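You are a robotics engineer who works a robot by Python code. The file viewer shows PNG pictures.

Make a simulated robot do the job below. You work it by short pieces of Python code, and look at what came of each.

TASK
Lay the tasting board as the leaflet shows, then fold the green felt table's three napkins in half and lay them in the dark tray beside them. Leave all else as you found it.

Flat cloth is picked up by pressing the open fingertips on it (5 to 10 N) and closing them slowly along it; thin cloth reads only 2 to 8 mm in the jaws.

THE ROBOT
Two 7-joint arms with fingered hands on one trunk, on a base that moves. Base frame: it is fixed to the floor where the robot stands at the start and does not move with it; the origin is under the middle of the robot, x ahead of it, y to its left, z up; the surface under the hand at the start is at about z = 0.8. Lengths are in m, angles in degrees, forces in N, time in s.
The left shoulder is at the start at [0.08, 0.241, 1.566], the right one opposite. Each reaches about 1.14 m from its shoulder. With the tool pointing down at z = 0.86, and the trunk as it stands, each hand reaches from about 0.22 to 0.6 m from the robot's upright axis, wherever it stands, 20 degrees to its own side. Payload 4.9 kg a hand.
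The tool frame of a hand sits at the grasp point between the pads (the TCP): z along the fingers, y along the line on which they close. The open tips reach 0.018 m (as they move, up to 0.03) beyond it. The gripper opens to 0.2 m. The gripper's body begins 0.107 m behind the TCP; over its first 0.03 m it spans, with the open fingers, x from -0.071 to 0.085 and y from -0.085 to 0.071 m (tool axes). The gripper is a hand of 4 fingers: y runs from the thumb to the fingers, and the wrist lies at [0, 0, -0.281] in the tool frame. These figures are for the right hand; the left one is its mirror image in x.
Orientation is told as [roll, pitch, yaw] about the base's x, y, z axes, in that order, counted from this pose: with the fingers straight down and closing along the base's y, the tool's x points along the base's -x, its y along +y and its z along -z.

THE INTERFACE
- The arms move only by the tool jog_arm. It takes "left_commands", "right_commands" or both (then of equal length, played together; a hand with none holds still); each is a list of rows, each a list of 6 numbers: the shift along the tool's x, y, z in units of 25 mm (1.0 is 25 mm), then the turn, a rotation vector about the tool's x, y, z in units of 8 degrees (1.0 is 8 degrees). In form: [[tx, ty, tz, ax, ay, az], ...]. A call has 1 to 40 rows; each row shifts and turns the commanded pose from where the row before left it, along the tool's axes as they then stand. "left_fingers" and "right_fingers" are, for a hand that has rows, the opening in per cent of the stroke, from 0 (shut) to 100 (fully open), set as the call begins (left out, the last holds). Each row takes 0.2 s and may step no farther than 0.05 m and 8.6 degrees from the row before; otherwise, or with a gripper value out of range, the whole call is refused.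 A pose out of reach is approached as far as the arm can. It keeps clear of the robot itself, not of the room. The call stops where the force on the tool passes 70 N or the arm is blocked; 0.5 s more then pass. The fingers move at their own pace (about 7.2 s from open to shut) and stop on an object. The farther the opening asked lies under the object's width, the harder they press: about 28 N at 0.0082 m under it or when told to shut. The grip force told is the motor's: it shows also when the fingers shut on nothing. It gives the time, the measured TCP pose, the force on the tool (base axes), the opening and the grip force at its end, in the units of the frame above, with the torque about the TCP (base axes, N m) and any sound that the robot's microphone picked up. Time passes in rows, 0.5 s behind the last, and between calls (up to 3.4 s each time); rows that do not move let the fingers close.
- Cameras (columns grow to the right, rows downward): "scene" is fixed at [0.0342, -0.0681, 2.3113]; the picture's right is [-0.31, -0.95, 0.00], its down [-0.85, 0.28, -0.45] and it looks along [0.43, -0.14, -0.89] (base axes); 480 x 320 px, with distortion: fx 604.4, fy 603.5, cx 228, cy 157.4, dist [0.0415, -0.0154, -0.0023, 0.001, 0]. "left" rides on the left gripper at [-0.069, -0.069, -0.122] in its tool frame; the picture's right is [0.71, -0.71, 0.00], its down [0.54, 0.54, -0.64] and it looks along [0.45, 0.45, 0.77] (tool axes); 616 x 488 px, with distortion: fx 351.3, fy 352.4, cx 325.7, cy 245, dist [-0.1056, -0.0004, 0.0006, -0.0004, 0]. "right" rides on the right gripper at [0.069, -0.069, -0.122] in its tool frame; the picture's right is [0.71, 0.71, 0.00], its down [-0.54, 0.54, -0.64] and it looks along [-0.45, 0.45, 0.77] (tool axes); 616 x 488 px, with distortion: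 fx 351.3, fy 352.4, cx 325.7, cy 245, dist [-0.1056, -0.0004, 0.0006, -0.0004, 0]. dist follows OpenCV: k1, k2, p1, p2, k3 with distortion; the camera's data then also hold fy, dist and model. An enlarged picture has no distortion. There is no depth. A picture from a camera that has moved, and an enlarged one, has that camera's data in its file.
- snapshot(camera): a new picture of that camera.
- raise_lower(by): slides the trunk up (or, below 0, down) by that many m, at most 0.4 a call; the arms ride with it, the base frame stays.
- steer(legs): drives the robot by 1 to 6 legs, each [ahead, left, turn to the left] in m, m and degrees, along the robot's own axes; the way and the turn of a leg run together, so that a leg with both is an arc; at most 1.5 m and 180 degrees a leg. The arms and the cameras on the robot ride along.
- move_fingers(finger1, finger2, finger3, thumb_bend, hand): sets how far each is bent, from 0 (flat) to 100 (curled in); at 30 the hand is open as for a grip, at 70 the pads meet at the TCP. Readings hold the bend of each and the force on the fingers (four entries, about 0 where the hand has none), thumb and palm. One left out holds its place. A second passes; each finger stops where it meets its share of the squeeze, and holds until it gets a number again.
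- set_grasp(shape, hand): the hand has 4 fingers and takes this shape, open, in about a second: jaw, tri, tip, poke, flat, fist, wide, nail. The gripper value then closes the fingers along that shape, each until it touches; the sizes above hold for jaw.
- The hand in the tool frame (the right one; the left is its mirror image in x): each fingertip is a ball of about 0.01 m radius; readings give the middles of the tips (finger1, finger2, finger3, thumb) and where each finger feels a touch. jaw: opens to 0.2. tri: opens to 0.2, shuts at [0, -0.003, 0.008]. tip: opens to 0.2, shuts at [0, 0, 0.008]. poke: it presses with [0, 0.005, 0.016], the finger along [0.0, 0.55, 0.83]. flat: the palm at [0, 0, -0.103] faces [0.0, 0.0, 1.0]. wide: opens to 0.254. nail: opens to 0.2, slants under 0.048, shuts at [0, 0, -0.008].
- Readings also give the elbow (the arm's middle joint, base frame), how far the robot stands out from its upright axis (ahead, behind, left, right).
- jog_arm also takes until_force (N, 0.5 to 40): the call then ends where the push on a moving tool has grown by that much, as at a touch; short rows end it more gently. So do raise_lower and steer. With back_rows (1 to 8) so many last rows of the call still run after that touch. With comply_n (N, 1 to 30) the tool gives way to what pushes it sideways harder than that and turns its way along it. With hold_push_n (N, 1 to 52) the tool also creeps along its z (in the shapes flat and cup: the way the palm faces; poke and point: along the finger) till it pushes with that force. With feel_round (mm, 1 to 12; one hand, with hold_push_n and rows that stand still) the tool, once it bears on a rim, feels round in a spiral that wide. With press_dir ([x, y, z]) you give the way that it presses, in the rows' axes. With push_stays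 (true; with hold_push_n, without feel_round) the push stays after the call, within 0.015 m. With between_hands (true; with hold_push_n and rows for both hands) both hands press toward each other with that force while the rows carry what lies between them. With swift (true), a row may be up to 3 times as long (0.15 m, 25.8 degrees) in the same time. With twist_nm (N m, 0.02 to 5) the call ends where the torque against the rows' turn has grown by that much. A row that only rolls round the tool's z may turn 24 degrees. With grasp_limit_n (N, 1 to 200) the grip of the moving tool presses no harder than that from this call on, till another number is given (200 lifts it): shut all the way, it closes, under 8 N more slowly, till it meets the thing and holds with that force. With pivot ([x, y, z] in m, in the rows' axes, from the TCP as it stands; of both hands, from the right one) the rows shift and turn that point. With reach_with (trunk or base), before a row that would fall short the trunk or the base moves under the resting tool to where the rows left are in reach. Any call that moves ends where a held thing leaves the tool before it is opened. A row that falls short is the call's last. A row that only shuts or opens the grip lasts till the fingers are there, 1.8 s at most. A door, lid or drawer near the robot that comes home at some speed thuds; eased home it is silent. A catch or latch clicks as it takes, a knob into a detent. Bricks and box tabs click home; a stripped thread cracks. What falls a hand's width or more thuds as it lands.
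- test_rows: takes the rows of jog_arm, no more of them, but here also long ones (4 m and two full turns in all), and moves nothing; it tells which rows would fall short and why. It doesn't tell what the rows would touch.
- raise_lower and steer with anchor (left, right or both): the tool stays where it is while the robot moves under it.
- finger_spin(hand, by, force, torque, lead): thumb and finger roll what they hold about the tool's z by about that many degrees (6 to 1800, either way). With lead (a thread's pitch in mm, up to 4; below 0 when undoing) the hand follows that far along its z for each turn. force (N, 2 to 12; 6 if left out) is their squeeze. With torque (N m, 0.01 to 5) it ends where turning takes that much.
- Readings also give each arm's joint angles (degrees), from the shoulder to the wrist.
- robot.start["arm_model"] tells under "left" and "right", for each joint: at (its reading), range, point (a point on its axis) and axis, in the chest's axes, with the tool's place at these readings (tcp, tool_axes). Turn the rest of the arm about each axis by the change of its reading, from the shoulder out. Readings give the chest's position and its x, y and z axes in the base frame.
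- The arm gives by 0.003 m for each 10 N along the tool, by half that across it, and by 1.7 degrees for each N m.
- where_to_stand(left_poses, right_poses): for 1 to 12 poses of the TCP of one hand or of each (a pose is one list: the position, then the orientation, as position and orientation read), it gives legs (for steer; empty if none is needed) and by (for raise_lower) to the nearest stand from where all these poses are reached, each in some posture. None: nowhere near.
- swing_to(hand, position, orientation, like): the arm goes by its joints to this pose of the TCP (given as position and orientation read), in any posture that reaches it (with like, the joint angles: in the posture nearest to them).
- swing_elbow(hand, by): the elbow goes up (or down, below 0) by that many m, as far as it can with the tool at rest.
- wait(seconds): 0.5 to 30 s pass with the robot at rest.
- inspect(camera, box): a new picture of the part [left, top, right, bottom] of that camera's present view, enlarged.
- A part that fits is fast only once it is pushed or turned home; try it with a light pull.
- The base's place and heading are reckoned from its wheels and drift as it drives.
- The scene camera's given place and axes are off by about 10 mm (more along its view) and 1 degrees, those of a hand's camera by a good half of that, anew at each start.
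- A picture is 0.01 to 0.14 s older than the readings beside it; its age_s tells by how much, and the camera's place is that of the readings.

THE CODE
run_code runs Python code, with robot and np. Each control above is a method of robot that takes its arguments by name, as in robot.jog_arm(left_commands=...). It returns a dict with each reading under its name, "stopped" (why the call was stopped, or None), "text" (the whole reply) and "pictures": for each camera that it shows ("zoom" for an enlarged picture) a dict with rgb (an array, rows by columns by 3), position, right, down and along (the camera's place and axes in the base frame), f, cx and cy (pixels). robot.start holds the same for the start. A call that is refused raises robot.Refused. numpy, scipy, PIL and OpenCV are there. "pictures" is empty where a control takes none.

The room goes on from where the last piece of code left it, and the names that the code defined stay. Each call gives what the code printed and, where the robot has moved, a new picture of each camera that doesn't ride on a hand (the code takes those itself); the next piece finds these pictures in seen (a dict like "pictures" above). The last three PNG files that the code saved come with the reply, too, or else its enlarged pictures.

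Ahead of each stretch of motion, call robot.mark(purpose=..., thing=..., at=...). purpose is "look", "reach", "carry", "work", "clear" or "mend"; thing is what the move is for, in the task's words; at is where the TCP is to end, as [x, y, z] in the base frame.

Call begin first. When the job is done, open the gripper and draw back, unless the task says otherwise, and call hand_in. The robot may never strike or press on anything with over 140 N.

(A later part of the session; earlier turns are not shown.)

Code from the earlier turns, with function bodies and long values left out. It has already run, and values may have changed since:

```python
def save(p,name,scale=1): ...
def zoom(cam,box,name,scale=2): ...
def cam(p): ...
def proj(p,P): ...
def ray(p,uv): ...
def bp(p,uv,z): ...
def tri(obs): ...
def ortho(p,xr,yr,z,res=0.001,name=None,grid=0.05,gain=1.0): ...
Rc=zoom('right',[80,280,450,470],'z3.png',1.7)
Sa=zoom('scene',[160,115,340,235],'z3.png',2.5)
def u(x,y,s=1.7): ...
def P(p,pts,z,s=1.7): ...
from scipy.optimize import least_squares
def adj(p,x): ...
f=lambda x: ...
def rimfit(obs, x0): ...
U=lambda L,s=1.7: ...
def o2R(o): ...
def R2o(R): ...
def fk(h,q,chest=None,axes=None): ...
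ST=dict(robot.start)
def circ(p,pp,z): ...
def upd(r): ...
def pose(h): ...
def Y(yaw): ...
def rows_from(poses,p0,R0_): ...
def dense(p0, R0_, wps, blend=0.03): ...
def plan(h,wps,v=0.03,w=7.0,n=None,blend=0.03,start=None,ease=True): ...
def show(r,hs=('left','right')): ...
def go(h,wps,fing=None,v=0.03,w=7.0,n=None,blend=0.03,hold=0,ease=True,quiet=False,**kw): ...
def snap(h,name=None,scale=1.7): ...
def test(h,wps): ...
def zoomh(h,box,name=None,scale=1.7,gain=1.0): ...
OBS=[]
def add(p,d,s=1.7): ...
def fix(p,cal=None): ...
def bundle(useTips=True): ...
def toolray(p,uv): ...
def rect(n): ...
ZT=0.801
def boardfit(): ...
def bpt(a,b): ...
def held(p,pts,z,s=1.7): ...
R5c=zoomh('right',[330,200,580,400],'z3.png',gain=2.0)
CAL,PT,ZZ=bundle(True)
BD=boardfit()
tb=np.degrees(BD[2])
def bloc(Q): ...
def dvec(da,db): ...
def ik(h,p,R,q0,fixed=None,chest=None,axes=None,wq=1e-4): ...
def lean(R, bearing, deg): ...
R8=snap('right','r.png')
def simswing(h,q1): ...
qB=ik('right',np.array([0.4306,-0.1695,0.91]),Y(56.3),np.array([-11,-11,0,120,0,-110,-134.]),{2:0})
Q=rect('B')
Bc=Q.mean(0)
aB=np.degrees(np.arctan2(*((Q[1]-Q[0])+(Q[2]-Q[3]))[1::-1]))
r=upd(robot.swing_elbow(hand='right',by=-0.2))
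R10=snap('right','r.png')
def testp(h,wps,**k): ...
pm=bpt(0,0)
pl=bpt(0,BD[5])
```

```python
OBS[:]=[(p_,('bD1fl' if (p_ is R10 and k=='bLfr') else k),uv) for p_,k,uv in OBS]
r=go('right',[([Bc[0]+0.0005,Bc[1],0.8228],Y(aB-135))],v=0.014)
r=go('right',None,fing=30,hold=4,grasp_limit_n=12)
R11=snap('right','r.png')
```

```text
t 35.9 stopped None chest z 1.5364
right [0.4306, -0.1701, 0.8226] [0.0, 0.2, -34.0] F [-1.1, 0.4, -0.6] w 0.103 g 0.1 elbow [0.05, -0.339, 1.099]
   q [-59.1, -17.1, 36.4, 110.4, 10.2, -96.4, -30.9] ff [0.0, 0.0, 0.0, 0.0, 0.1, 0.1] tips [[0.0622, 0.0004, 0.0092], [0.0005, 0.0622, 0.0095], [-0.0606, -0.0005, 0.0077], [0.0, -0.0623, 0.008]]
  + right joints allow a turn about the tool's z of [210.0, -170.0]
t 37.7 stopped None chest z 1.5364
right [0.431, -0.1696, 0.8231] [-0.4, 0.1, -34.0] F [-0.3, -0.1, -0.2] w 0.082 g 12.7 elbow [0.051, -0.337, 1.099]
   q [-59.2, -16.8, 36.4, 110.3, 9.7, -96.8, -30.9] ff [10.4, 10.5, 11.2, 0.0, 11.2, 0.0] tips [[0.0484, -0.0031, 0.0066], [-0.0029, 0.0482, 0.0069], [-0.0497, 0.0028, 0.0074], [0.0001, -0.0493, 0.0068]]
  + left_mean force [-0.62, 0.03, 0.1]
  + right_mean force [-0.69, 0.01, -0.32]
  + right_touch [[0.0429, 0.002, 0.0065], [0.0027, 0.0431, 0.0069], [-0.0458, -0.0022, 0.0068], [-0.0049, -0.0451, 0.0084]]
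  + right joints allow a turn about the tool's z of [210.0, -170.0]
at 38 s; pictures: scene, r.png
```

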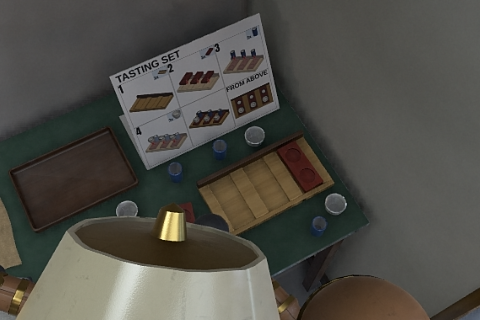

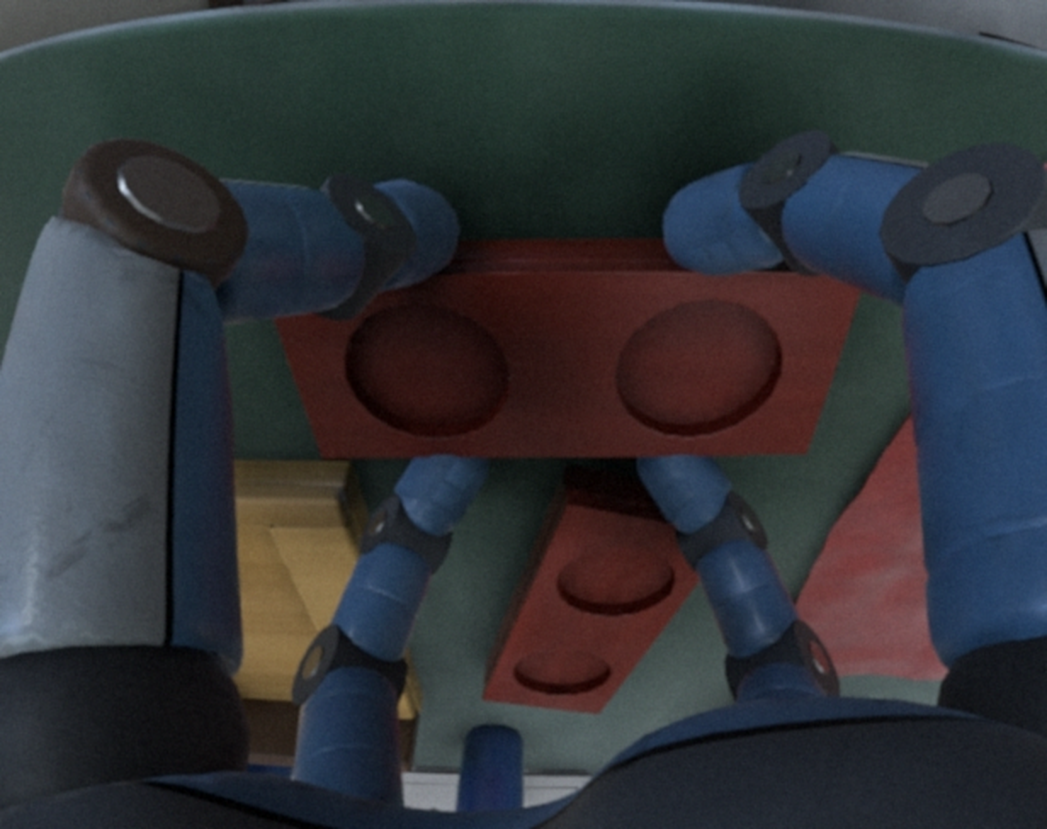

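```python
def holderpose(p,far2,z,W=0.058):
    # two top corners of the long edge away from the camera -> centre & long axis in tool frame
    Hq=held(p,far2,z); d=Hq[1]-Hq[0]; L=np.linalg.norm(d); d/=L; n=np.array([-d[1],d[0],0]); m=Hq.mean(0)
    if n@m>0: n=-n
    return m+n*W/2,d,L
hc,hd,hl=holderpose(R11,[(321,458),(807,454)],ZZ[0]); print(hc,hd,hl, held(R11,[(450,273),(660,271)],ZZ[0]))
def place_pose(hc,hd,xy,yaw0,ang):
    R=Y(yaw0); d=R@hd; a=np.degrees(np.arctan2(d[1],d[0])); e=(ang-a+90)%180-90
    R=Y(yaw0+e); return np.array(xy)-(R@hc)[:2],yaw0+e
xy,yw=place_pose(hc,hd,bpt(-0.0005,0),56.3,tb); print(xy,yw)
robot.mark(purpose='carry',thing='red holder',at=[float(xy[0]),float(xy[1]),0.8395])
p,R=pose('right')
r=go('right',[([p[0],p[1],0.878],R),([xy[0],xy[1],0.878],Y(yw)),([xy[0],xy[1],0.868],Y(yw))],v=0.024,w=6.5)
R12=snap('right','r.png')
```

```text
[-0.0018  0.0022  0.0049] [ 0.7139  0.7002 -0.0036] 0.1442570397221123 [[-0.0001 -0.0372  0.0054]
 [ 0.0346 -0.0032  0.0052]]
[ 0.6106 -0.3778] 55.71066535316673
t 42.2 stopped None chest z 1.5363
right [0.611, -0.378, 0.8685] [-0.2, -0.2, 55.8] F [-1.1, 1.5, -1.8] w 0.0816 g 11.8 elbow [0.232, -0.2, 1.116]
   q [-27.1, 16.9, 52.5, 90.3, -13.3, -100.1, -172.5] ff [13.3, 13.5, 13.6, 0.0, 13.7, 0.0] tips [[0.0477, -0.0024, 0.0084], [-0.002, 0.0491, 0.0085], [-0.0501, 0.0023, 0.0064], [0.0001, -0.0493, 0.0068]]
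  + right_touch [[0.0447, 0.0026, 0.0084], [0.0022, 0.045, 0.0073], [-0.0453, -0.003, 0.0074], [-0.0052, -0.0455, 0.0071]]
  + right joints allow a turn about the tool's z of [90.0, 0.0]
at 42 s; pictures: scene, r.png
```

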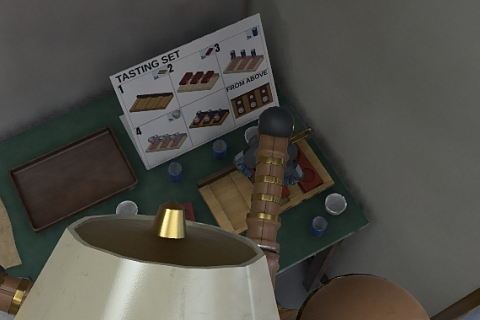

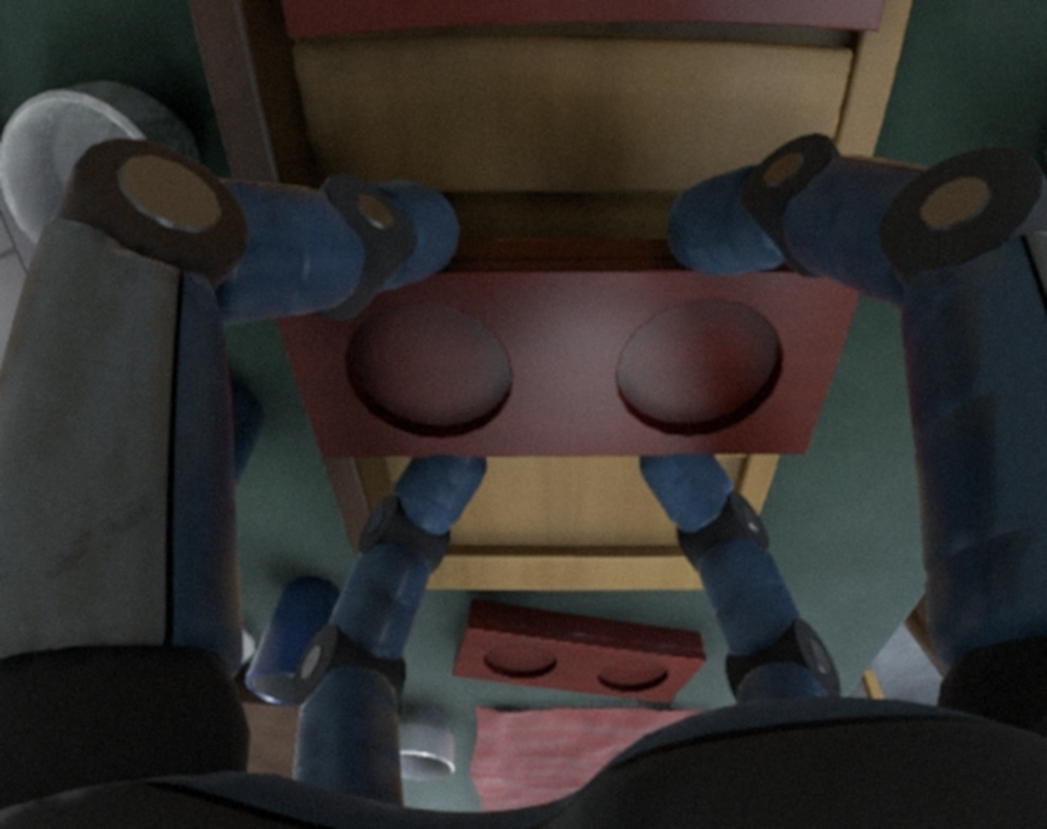

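```python
print('divider',bloc(P(fix(R12),[(293,42),(854,48),(470,191),(660,190),(312,170),(838,150),(450,548),(690,550)],0.8185)))
p,R=pose('right')
hc,hd,hl=holderpose(R12,[(322,457),(806,453)],p[2]-0.0049); print(hc,hd,hl)
print('holder',bloc(p+R@hc),np.degrees(np.arctan2((R@hd)[1],(R@hd)[0]))+180-tb)
print(bloc(P(fix(R12),[(322,457),(806,453),(450,272),(660,271),(276,320),(858,292)],p[2]-0.0049)))
```

```text
divider [[ 0.0705 -0.0746]
 [-0.0749 -0.0729]
 [ 0.0278 -0.0333]
 [-0.027  -0.0333]
 [ 0.0728 -0.0409]
 [-0.0767 -0.0461]
 [ 0.053   0.1298]
 [-0.0581  0.1318]]
[-0.0026  0.0009  0.0049] [ 0.7175  0.6965 -0.0049] 0.14345503514914892
holder [[ 0.0014 -0.0006]] 0.384982886124801
[[ 0.0729  0.0289]
 [-0.0706  0.0279]
 [ 0.0274 -0.0298]
 [-0.0211 -0.0298]
 [ 0.0727 -0.0179]
 [-0.0699 -0.025 ]]
at 42 s; pictures: none, as the robot has not moved
```

```python
p,R=pose('right'); q=p+dvec(-0.0027,-0.0003); yw=ST['right_orientation'][2]-0.4
r=go('right',[([q[0],q[1],0.858],Y(yw)),([q[0],q[1],0.839],Y(yw))],v=0.007,blend=0.005,hold=2)
R13=snap('right','r.png'); p,R=pose('right'); print(bloc(p+R@hc))
```

```text
t 44.0 stopped None chest z 1.5363
right [0.6078, -0.379, 0.8393] [0.0, -0.2, 55.3] F [-0.1, 0.0, -0.3] w 0.0816 g 11.5 elbow [0.227, -0.204, 1.114]
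   q [-26.6, 16.1, 52.4, 86.9, -12.6, -96.5, -171.5] ff [13.9, 13.5, 13.7, 0.0, 13.7, 0.0] tips [[0.0477, -0.0024, 0.0084], [-0.002, 0.0491, 0.0085], [-0.0501, 0.0023, 0.0064], [0.0001, -0.0493, 0.0068]]
  + left_mean force [0.87, -0.54, -0.39]
  + right_mean force [-0.09, 0.03, -0.22]
  + right_touch [[0.0434, 0.0031, 0.008], [0.0017, 0.0442, 0.0087], [-0.0448, -0.0024, 0.007], [-0.0048, -0.0456, 0.007]]
  + right joints allow a turn about the tool's z of [100.0, 0.0]
[[-0.002  -0.0009]]
at 44 s; pictures: scene, r.png
```

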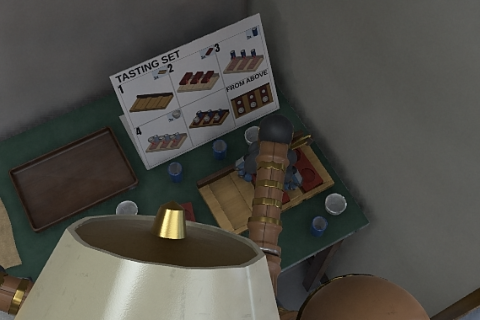

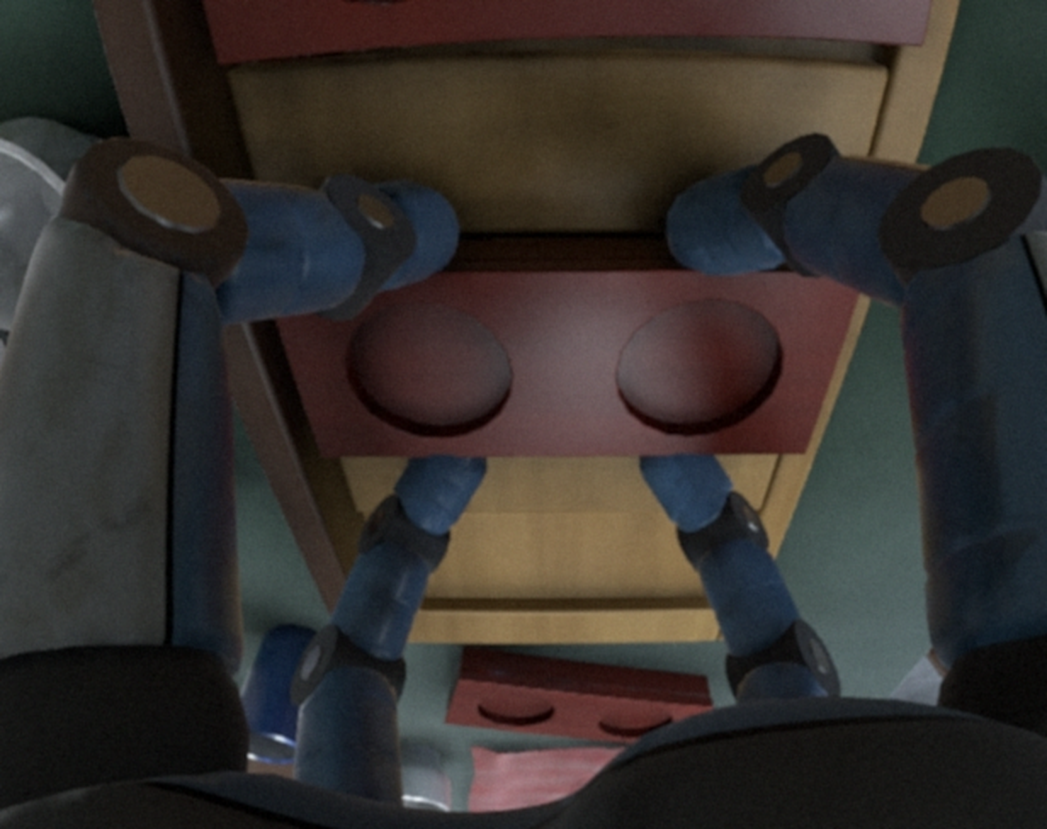

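```python
robot.mark(purpose='clear',thing='red holder',at=[0.608,-0.379,0.88])
r=go('right',None,fing=52,hold=4,quiet=True); print(r['stopped'],ST['right_width'])
R14=snap('right','z1.png')
Q=rect('C'); Cc=Q.mean(0); aC=np.degrees(np.arctan2(*((Q[0]-Q[3])+(Q[1]-Q[2]))[1::-1])); print(Cc,aC)
robot.mark(purpose='reach',thing='red holder',at=[float(Cc[0]),float(Cc[1]),0.8228])
p,R=pose('right')
r=go('right',[([p[0],p[1],0.885],R),([Cc[0],Cc[1],0.885],Y(aC+45)),([Cc[0],Cc[1],0.87],Y(aC+45))],v=0.03)
R15=snap('right','r.png')
```

```text
None 0.1041
[ 0.5543 -0.1345  0.818 ] -4.082610345605642
t 49.3 stopped None chest z 1.5363
right [0.5542, -0.1346, 0.8698] [0.0, 0.2, 41.0] F [0.1, 0.5, -0.6] w 0.1043 g 0.0 elbow [0.146, -0.2, 1.094]
   q [-53.2, 5.5, 43.5, 99.8, -4.0, -103.8, -122.2] ff [0.1, 0.0, 0.1, 0.0, 0.0, 0.0] tips [[0.0616, -0.0008, 0.008], [-0.0003, 0.0614, 0.0082], [-0.0609, 0.001, 0.0075], [-0.0005, -0.061, 0.0078]]
  + right joints allow a turn about the tool's z of [250.0, -50.0]
at 49 s; pictures: scene, z1.png, r.png
```

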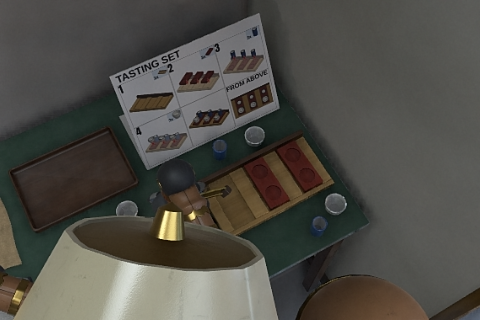

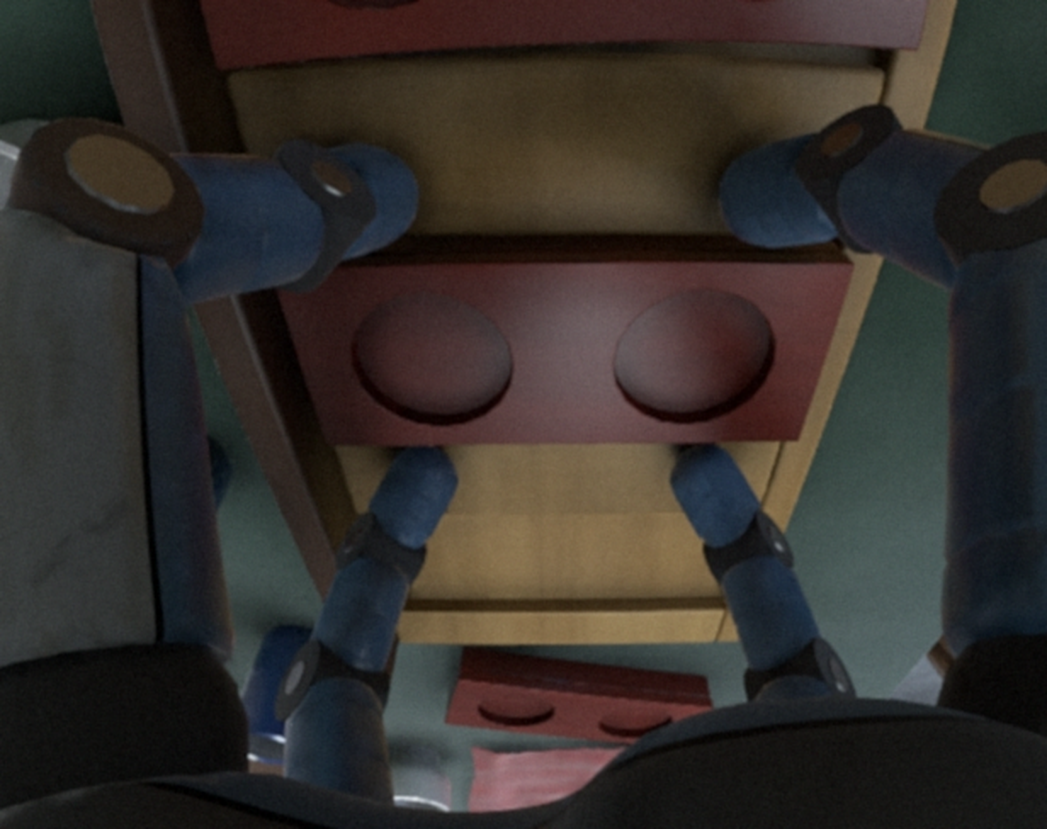

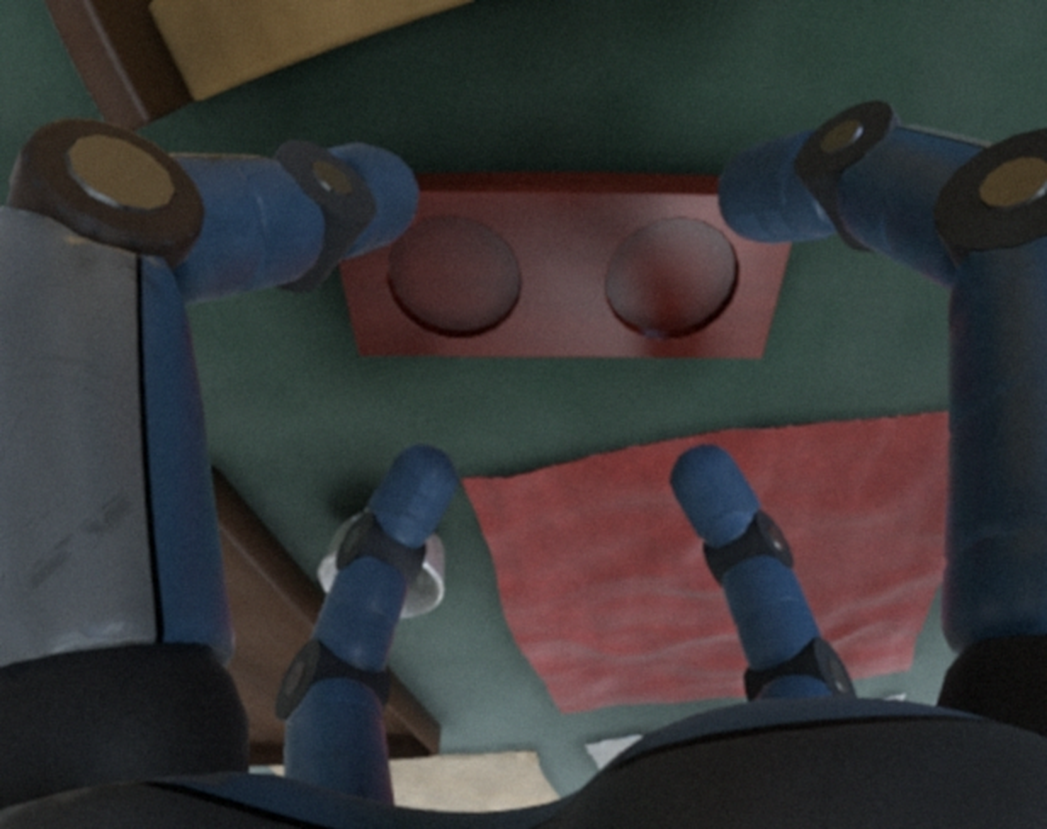

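```python
for z in (0.83,0.832):
    Q=P(fix(R14),[(331,443),(798,440),(853,265)],z); print(z,bloc(Q).ravel(),np.linalg.norm(np.diff(Q,axis=0),axis=1))
Q=P(fix(R15),[(359,356),(762,358)],ZZ[0]); print(Q,PT['hC1'],PT['hC2'])
d=Q[0]-Q[1]; aC2=np.degrees(np.arctan2(d[1],d[0])); d/=np.linalg.norm(d); Cc2=Q.mean(0)+0.029*np.array([d[1],-d[0],0]); print(Cc2,aC2)
assert np.linalg.norm(Cc2-Cc)<0.004
r=go('right',[([Cc2[0],Cc2[1],0.8228],Y(aC2+45))],v=0.014,quiet=True)
r=go('right',None,fing=30,hold=4,grasp_limit_n=12)
R16=snap('right','r.png')
```

```text
0.83 [ 0.0676  0.0257 -0.0727  0.0269 -0.0729 -0.03  ] [0.1403 0.0569]
0.832 [ 0.0666  0.0239 -0.0716  0.0251 -0.0719 -0.0309] [0.1382 0.056 ]
[[ 0.6277 -0.1117  0.818 ]
 [ 0.4859 -0.1005  0.818 ]] [ 0.628  -0.1105  0.818 ] [ 0.4856 -0.0999  0.818 ]
[ 0.5545 -0.135   0.818 ] -4.522965334956976
t 52.7 stopped None chest z 1.5363
right [0.5548, -0.1352, 0.8225] [0.1, -0.2, 40.5] F [-1.6, 0.4, -0.4] w 0.0825 g 11.7 elbow [0.142, -0.206, 1.093]
   q [-52.6, 4.6, 42.9, 94.0, -3.0, -97.1, -121.1] ff [9.6, 9.3, 10.9, 0.0, 10.7, 0.0] tips [[0.0484, -0.0025, 0.0068], [-0.0037, 0.0486, 0.0073], [-0.0501, 0.0028, 0.007], [0.0001, -0.0491, 0.0067]]
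  + left_mean force [0.52, -0.43, -0.38]
  + right_mean force [-1.48, 0.39, 0.11]
  + right_touch [[0.0439, 0.0034, 0.0073], [0.0015, 0.0422, 0.0076], [-0.0449, -0.0021, 0.0073], [-0.0054, -0.0439, 0.0073]]
  + right joints allow a turn about the tool's z of [290.0, -50.0]
at 53 s; pictures: scene, r.png
```

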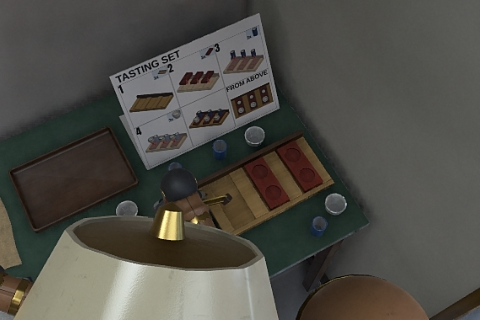

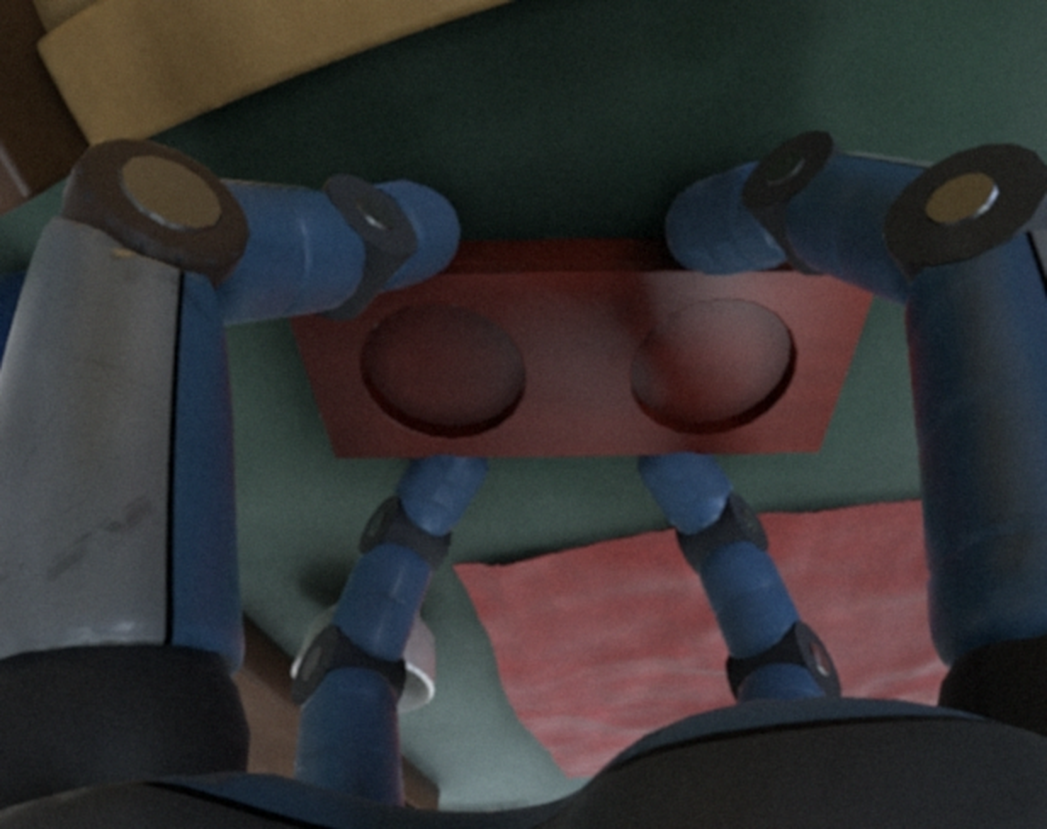

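```python
hc,hd,hl=holderpose(R16,[(335,458),(820,452)],ZZ[0]); print(hc,hd,hl)
xy,yw=place_pose(hc,hd,bpt(-0.002,BD[5]-0.0005),56.3,tb); print(xy,yw)
robot.mark(purpose='carry',thing='red holder',at=[float(xy[0]),float(xy[1]),0.839])
p,R=pose('right')
r=go('right',[([p[0],p[1],0.876],R),([xy[0],xy[1],0.876],Y(yw)),([xy[0],xy[1],0.866],Y(yw))],v=0.024,w=6.5)
R17=snap('right','r.png')
```

```text
[0.0006 0.004  0.0047] [ 0.7184  0.6956 -0.0013] 0.14364243502725146
[ 0.5916 -0.2749] 55.344854800975426
t 55.3 stopped None chest z 1.5369
right [0.5916, -0.2747, 0.8661] [0.3, 0.0, 55.3] F [-1.1, 0.7, -1.4] w 0.0823 g 11.9 elbow [0.184, -0.197, 1.102]
   q [-39.0, 10.6, 49.4, 95.3, -8.1, -102.2, -156.9] ff [12.1, 12.0, 13.4, 0.1, 13.3, 0.0] tips [[0.0494, -0.0022, 0.0069], [-0.0019, 0.0493, 0.0076], [-0.0496, 0.0019, 0.0067], [-0.0003, -0.0491, 0.0073]]
  + right_touch [[0.0442, 0.0033, 0.0072], [0.0027, 0.0438, 0.0068], [-0.045, -0.0022, 0.0075], [-0.0052, -0.0452, 0.0076]]
  + right joints allow a turn about the tool's z of [130.0, -10.0]
at 55 s; pictures: scene, r.png
```

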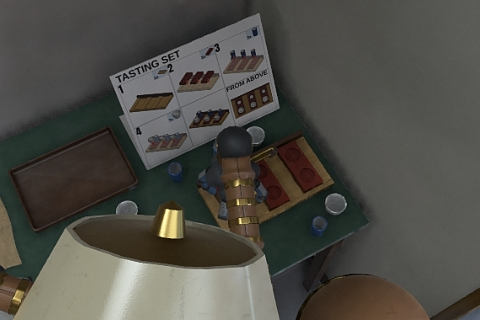

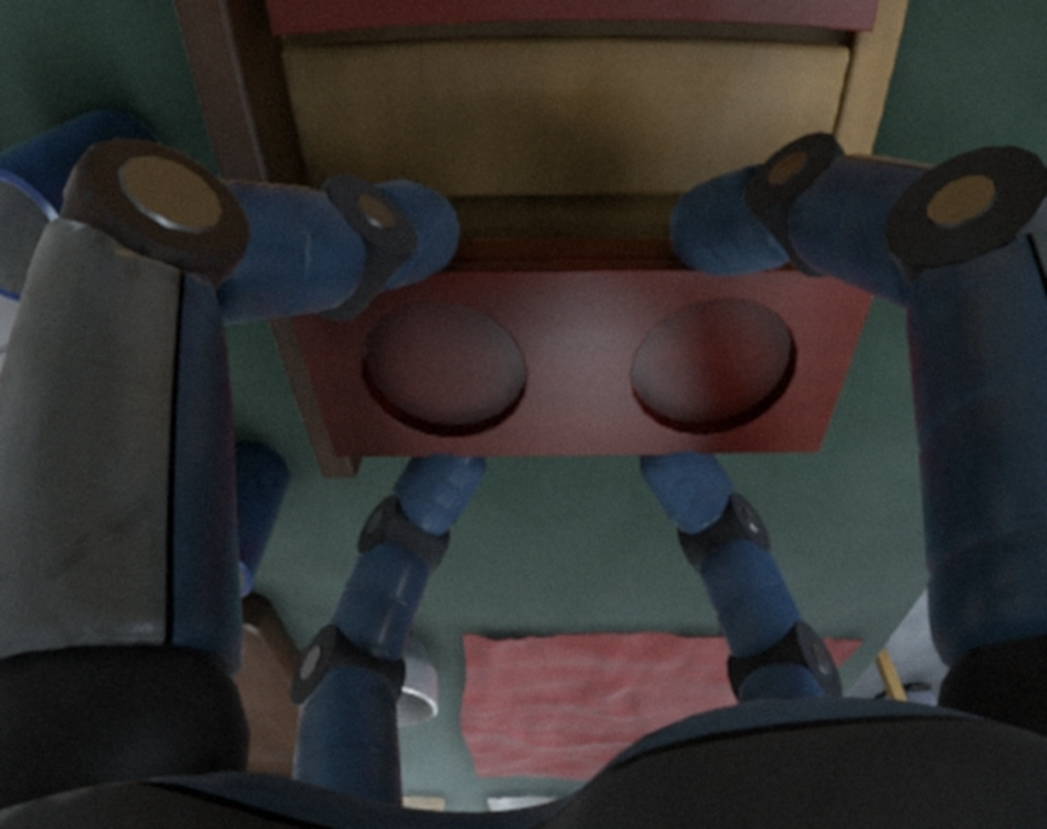

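```python
D=bloc(P(fix(R17),[(303,172),(837,135),(470,195),(660,194),(281,45),(852,46)],0.8185)); print('divider',D)
p,R=pose('right')
hc,hd,hl=holderpose(R17,[(336,456),(820,451)],p[2]-0.0047); print(hc,hd,hl)
H=bloc(p+R@hc)[0]; ea=np.degrees(np.arctan2((R@hd)[1],(R@hd)[0]))+180-tb; print('holder',H,ea)
da=D[:2,0].mean()-H[0]; db=D[2:4,1].mean()+0.0324-H[1]; print(da,db)
assert abs(da)<0.004 and abs(db)<0.004
q=p+dvec(da,db); yw=ST['right_orientation'][2]
r=go('right',[([q[0],q[1],0.858],Y(yw)),([q[0],q[1],0.839],Y(yw))],v=0.007,blend=0.005,hold=1)
R18=snap('right','r.png')
```

```text
divider [[ 0.0747  0.0632]
 [-0.0743  0.0553]
 [ 0.0279  0.0719]
 [-0.0263  0.0726]
 [ 0.0726  0.0301]
 [-0.0732  0.0325]]
[0.0012 0.0038 0.0048] [0.7127 0.7015 0.0037] 0.14316212296188996
holder [-0.0023  0.1039] -0.5139011290609563
0.0024821217382543295 0.0007338647333523934
t 56.8 stopped None chest z 1.5369
right [0.5937, -0.2745, 0.8389] [-0.1, -0.1, 55.2] F [-0.3, 0.8, -1.9] w 0.0823 g 12.0 elbow [0.182, -0.2, 1.101]
   q [-38.6, 10.1, 49.0, 91.9, -7.6, -98.1, -156.3] ff [12.0, 11.9, 13.5, 0.0, 13.4, 0.0] tips [[0.0494, -0.0022, 0.0069], [-0.0019, 0.0493, 0.0076], [-0.0496, 0.0019, 0.0067], [-0.0003, -0.0491, 0.0073]]
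  + right_touch [[0.0434, 0.0034, 0.0069], [0.0031, 0.0436, 0.0076], [-0.0452, -0.0029, 0.0069], [-0.0048, -0.0453, 0.0078]]
  + right joints allow a turn about the tool's z of [140.0, -20.0]
at 57 s; pictures: scene, r.png
```

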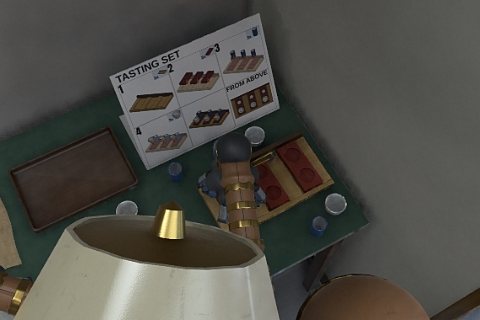

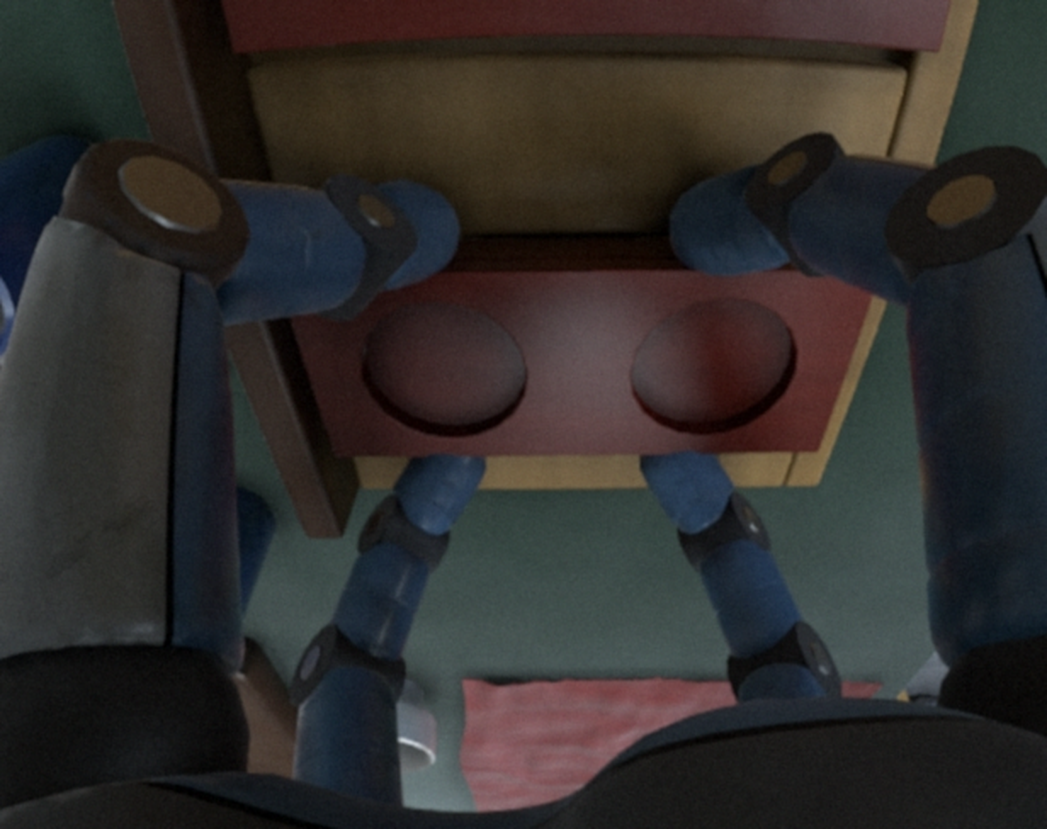

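```python
robot.mark(purpose='clear',thing='red holder',at=[0.594,-0.275,0.9])
r=go('right',None,fing=52,hold=4,quiet=True); print(r['stopped'],ST['right_width'])
R19=snap('right','z1.png')
Saf=fix(Sa); Rcf=fix(Rc)
cup1=rimfit([(Saf,U([(53,358),(101,315),(150,358),(101,401)],2.5)),(Rcf,U([(637,480),(670,464),(704,481),(672,498)])),(fix(R10),U([(462,722),(492,708),(523,722),(492,738)]))],[0.7,-0.15,0.85,0.02]); print(cup1)
cup2=rimfit([(Saf,U([(350,207),(398,164),(447,207),(398,250)],2.5)),(fix(R5c),U([(701,640),(740,592),(830,567),(770,675),(850,655)]))],[0.74,-0.29,0.85,0.02]); print(cup2)
c=cup1[0]
robot.mark(purpose='reach',thing='blue cup',at=[float(c[0]),float(c[1]),0.852])
p,R=pose('right')
r=go('right',[([p[0],p[1],0.865],R)],v=0.02,ease=False,quiet=True) if False else None
r=go('right',[([p[0],p[1],0.885],R),([0.66,-0.20,0.915],Y(5)),([c[0]-0.003,c[1],0.905],Y(-33.7))],v=0.028,w=7,blend=0.03)
R20=snap('right','r.png')
```

```text
None 0.1047
(array([ 0.7115, -0.1536,  0.8564,  0.0198]), np.float64(0.003447042275169159))
(array([ 0.7395, -0.2869,  0.8562,  0.0198]), np.float64(0.0006349653277546927))
t 62.5 stopped None chest z 1.5371
right [0.7085, -0.1529, 0.9042] [-0.5, 0.0, -33.9] F [-0.7, 0.2, -1.7] w 0.1047 g 0.1 elbow [0.292, -0.139, 1.155]
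   q [-31.4, 27.1, 34.8, 77.7, -15.7, -100.1, -59.3] ff [0.0, 0.0, 0.0, 0.0, 0.1, 0.0] tips [[0.0623, -0.0001, 0.0082], [-0.0009, 0.0621, 0.0065], [-0.0622, -0.0007, 0.008], [0.0, -0.061, 0.0079]]
  + right joints allow a turn about the tool's z of [0.0, -120.0]
at 62 s; pictures: scene, z1.png, r.png
```

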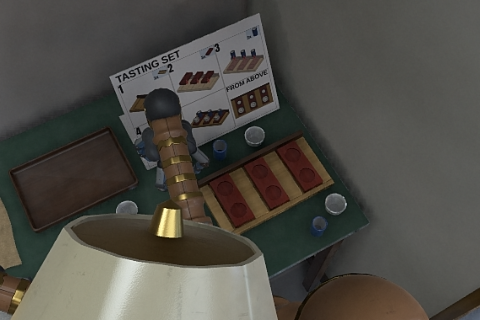

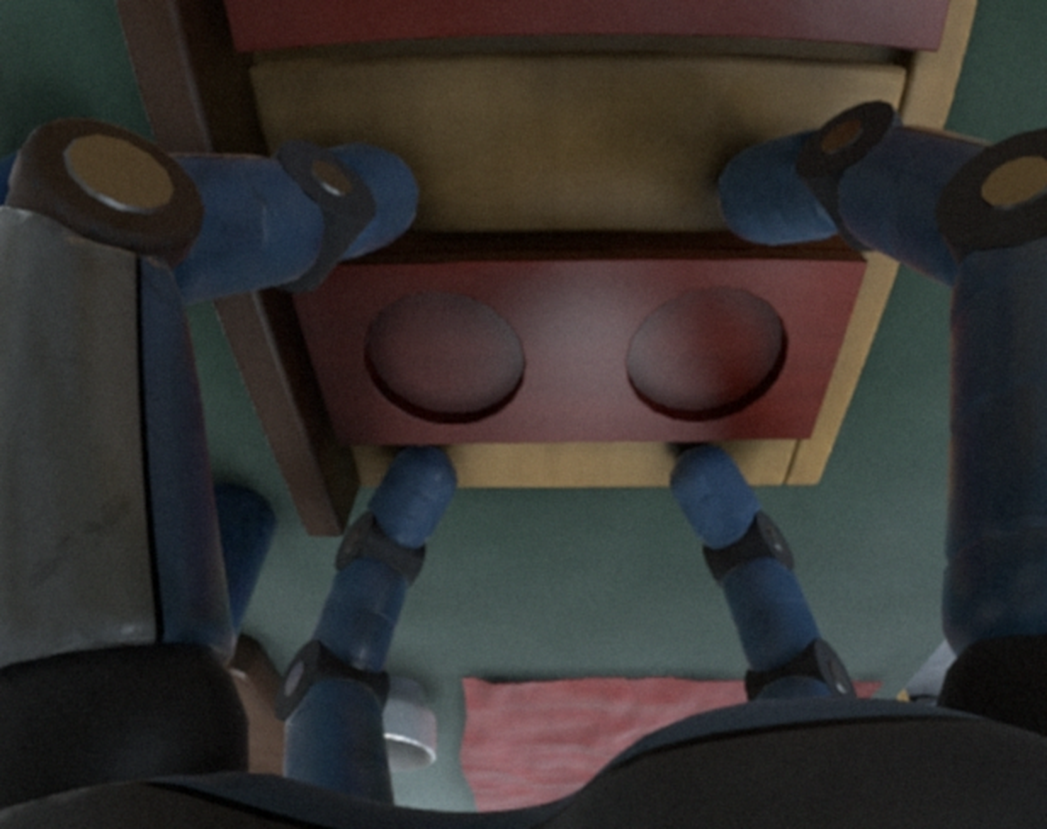

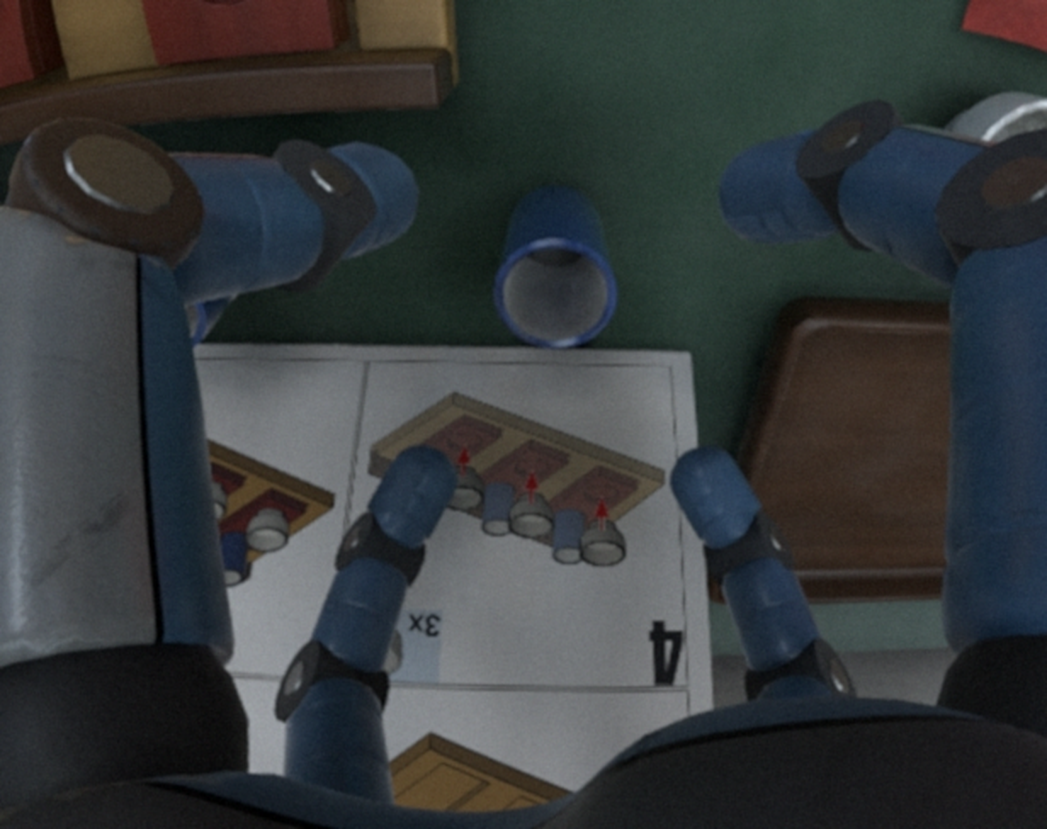

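```python
ZH=0.8303
c1=circ(fix(R20),U([(494,290),(513,251),(555,238),(598,252),(617,293),(598,334),(555,350),(512,333)]),0.8565); print('cup',c1, circ(fix(R20),U([(513,215),(530,193),(555,186),(582,194),(598,215)]),ZT))
REC={}
REC['Lf']=circ(fix(R19),U([(365,350),(390,302),(440,291),(500,312),(525,362),(505,408),(452,424),(392,403)]),ZH)
REC['Ln']=circ(fix(R19),U([(626,360),(650,308),(710,287),(765,302),(787,345),(760,400),(698,423),(645,405)]),ZH)
REC['Mf']=circ(fix(R14),U([(351,350),(378,302),(428,291),(488,313),(513,365),(492,409),(440,425),(378,403)]),ZH)
REC['Mn']=circ(fix(R14),U([(613,362),(638,309),(698,288),(753,303),(774,345),(748,401),(686,423),(632,406)]),ZH)
REC['Rn']=circ(fix(R8),U([(470,215),(497,153),(562,131),(628,155),(652,218),(625,282),(560,307),(495,280)]),ZH)
REC['Rf']=circ(fix(R8),U([(491,440),(512,403),(560,391),(610,405),(630,442),(607,480),(560,493),(512,478)]),ZH)
for k,v in REC.items(): print(k,v,bloc(v[0]))
c=c1[0]
r=go('right',[([c[0],c[1],0.885],Y(-33.7)),([c[0],c[1],0.852],Y(-33.7))],fing=30,v=0.009,blend=0.01,quiet=True); print(ST['right_width'])
r=go('right',None,fing=0,hold=5,grasp_limit_n=8)
R21=snap('right','r.png')
```

```text
cup (array([ 0.7116, -0.1544,  0.0197]), np.float64(0.00033262962198265383)) (array([ 0.7121, -0.1544,  0.0176]), np.float64(9.590576263125705e-05))
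Lf (array([ 0.6254, -0.2669,  0.0215]), np.float64(0.0002689010468158448)) [[0.0359 0.1031]]
Ln (array([ 0.5574, -0.2802,  0.0217]), np.float64(0.0008872853453426588)) [[-0.0334  0.1033]]
Mf (array([ 0.6427, -0.3713,  0.0216]), np.float64(0.0003327699128032012)) [[ 0.0325 -0.0027]]
Mn (array([ 0.5746, -0.3844,  0.0217]), np.float64(0.0006545209789982909)) [[-0.0369 -0.0023]]
Rn (array([ 0.5934, -0.488 ,  0.0214]), np.float64(0.0003790060036784233)) [[-0.0387 -0.1075]]
Rf (array([ 0.6616, -0.4737,  0.0213]), np.float64(0.0005494568854002915)) [[ 0.031  -0.1068]]
0.0586
t 66.8 stopped None chest z 1.5371
right [0.7123, -0.1538, 0.852] [0.1, -0.3, -33.8] F [-0.1, 0.7, -1.0] w 0.0299 g 5.6 elbow [0.292, -0.146, 1.153]
   q [-29.9, 26.7, 34.5, 70.8, -14.8, -92.6, -58.7] ff [5.5, 5.8, 5.1, 0.1, 6.7, 0.0] tips [[0.026, 0.0006, 0.0081], [0.0, 0.0291, 0.008], [-0.0251, -0.0008, 0.008], [-0.0006, -0.0244, 0.0085]]
  + left_mean force [0.4, 0.09, -0.64]
  + right_mean force [-0.5, 0.64, -0.28]
  + right_touch [[0.0195, -0.0004, 0.0083], [0.001, 0.0204, 0.0077], [-0.0185, 0.0001, 0.0075], [0.0, -0.0165, 0.0091]]
  + right joints allow a turn about the tool's z of [10.0, -120.0]
at 67 s; pictures: scene, r.png
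```

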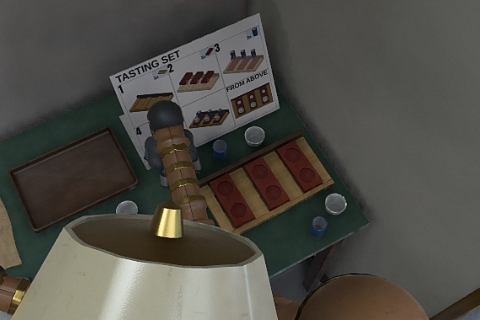

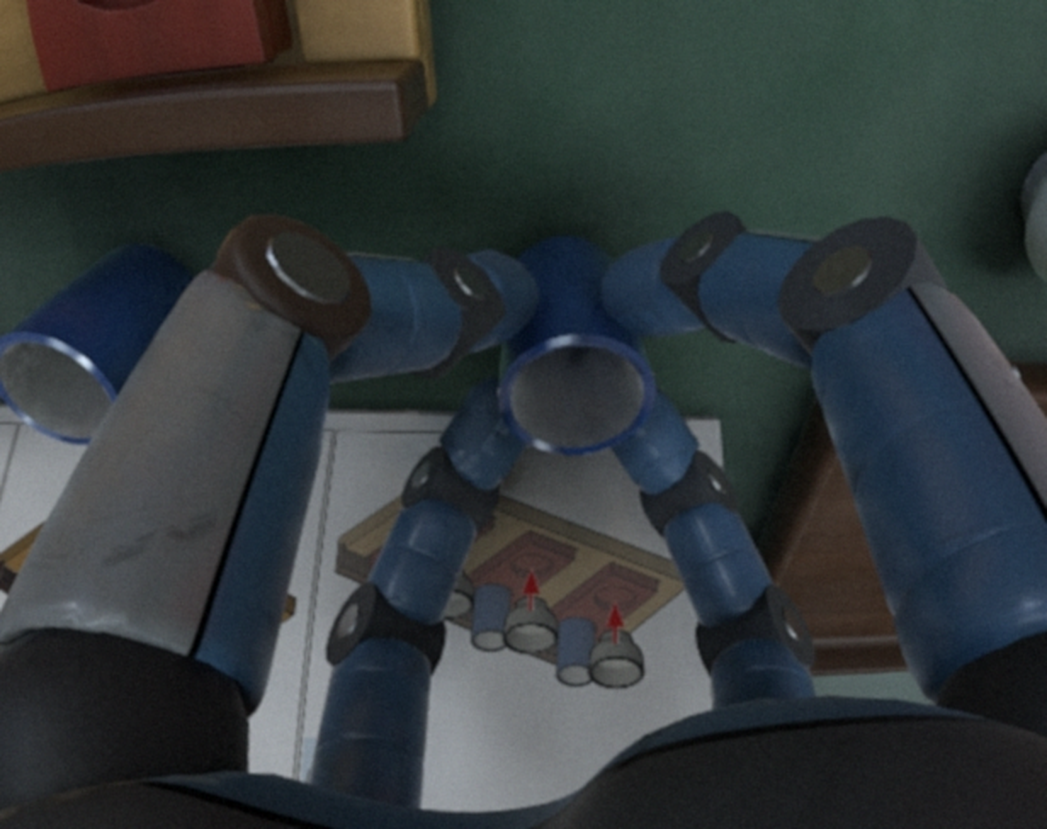

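```python
def incirc(p,pts,ztool,s=1.7):
    # circle in tool frame on plane z=ztool
    c,v=toolray(p,U(pts,s)); Q=c+v*((ztool-c[2])/v[:,2])[:,None]
    s_=least_squares(lambda x:np.hypot(*(Q[:,:2]-x[:2]).T)-x[2],[*Q[:,:2].mean(0),0.02]); return s_.x
print(incirc(R21,[(497,388),(520,350),(575,334),(635,350),(657,390),(632,435),(577,455),(520,435)],-0.0045), incirc(R21,[(522,255),(540,241),(565,235),(590,241),(607,256)],0.051))
t=REC['Lf'][0][:2]-(Y(-33.7)@np.array([0.0005,0.002,0]))[:2]
robot.mark(purpose='carry',thing='blue cup',at=[float(t[0]),float(t[1]),0.878])
p,R=pose('right')
r=go('right',[([p[0],p[1],0.912],Y(-33.7)),([t[0],t[1],0.912],Y(-33.7)),([t[0],t[1],0.898],Y(-33.7))],v=0.022,blend=0.025)
R22=snap('right'); R22a=zoomh('right',[230,60,430,280],'z1.png',gain=1.8)
```

```text
[0.0003 0.0044 0.0194] [0.0005 0.0009 0.0163]
t 69.7 stopped None chest z 1.5365
right [0.6246, -0.27, 0.8975] [0.1, 0.1, -33.3] F [-1.5, 0.2, -1.0] w 0.0302 g 8.2 elbow [0.218, -0.196, 1.112]
   q [-28.0, 14.5, 37.8, 93.9, -9.0, -105.1, -68.0] ff [8.2, 7.7, 7.2, 0.0, 8.2, 0.1] tips [[0.0258, -0.0004, 0.0082], [0.0003, 0.0285, 0.008], [-0.0251, -0.0008, 0.008], [-0.0006, -0.0244, 0.0085]]
  + right_touch [[0.0194, 0.0004, 0.008], [0.0011, 0.021, 0.007], [-0.0179, -0.0002, 0.0079], [-0.0004, -0.0173, 0.0087]]
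  + right joints allow a turn about the tool's z of [130.0, -110.0]
at 70 s; pictures: scene, z1.png
```

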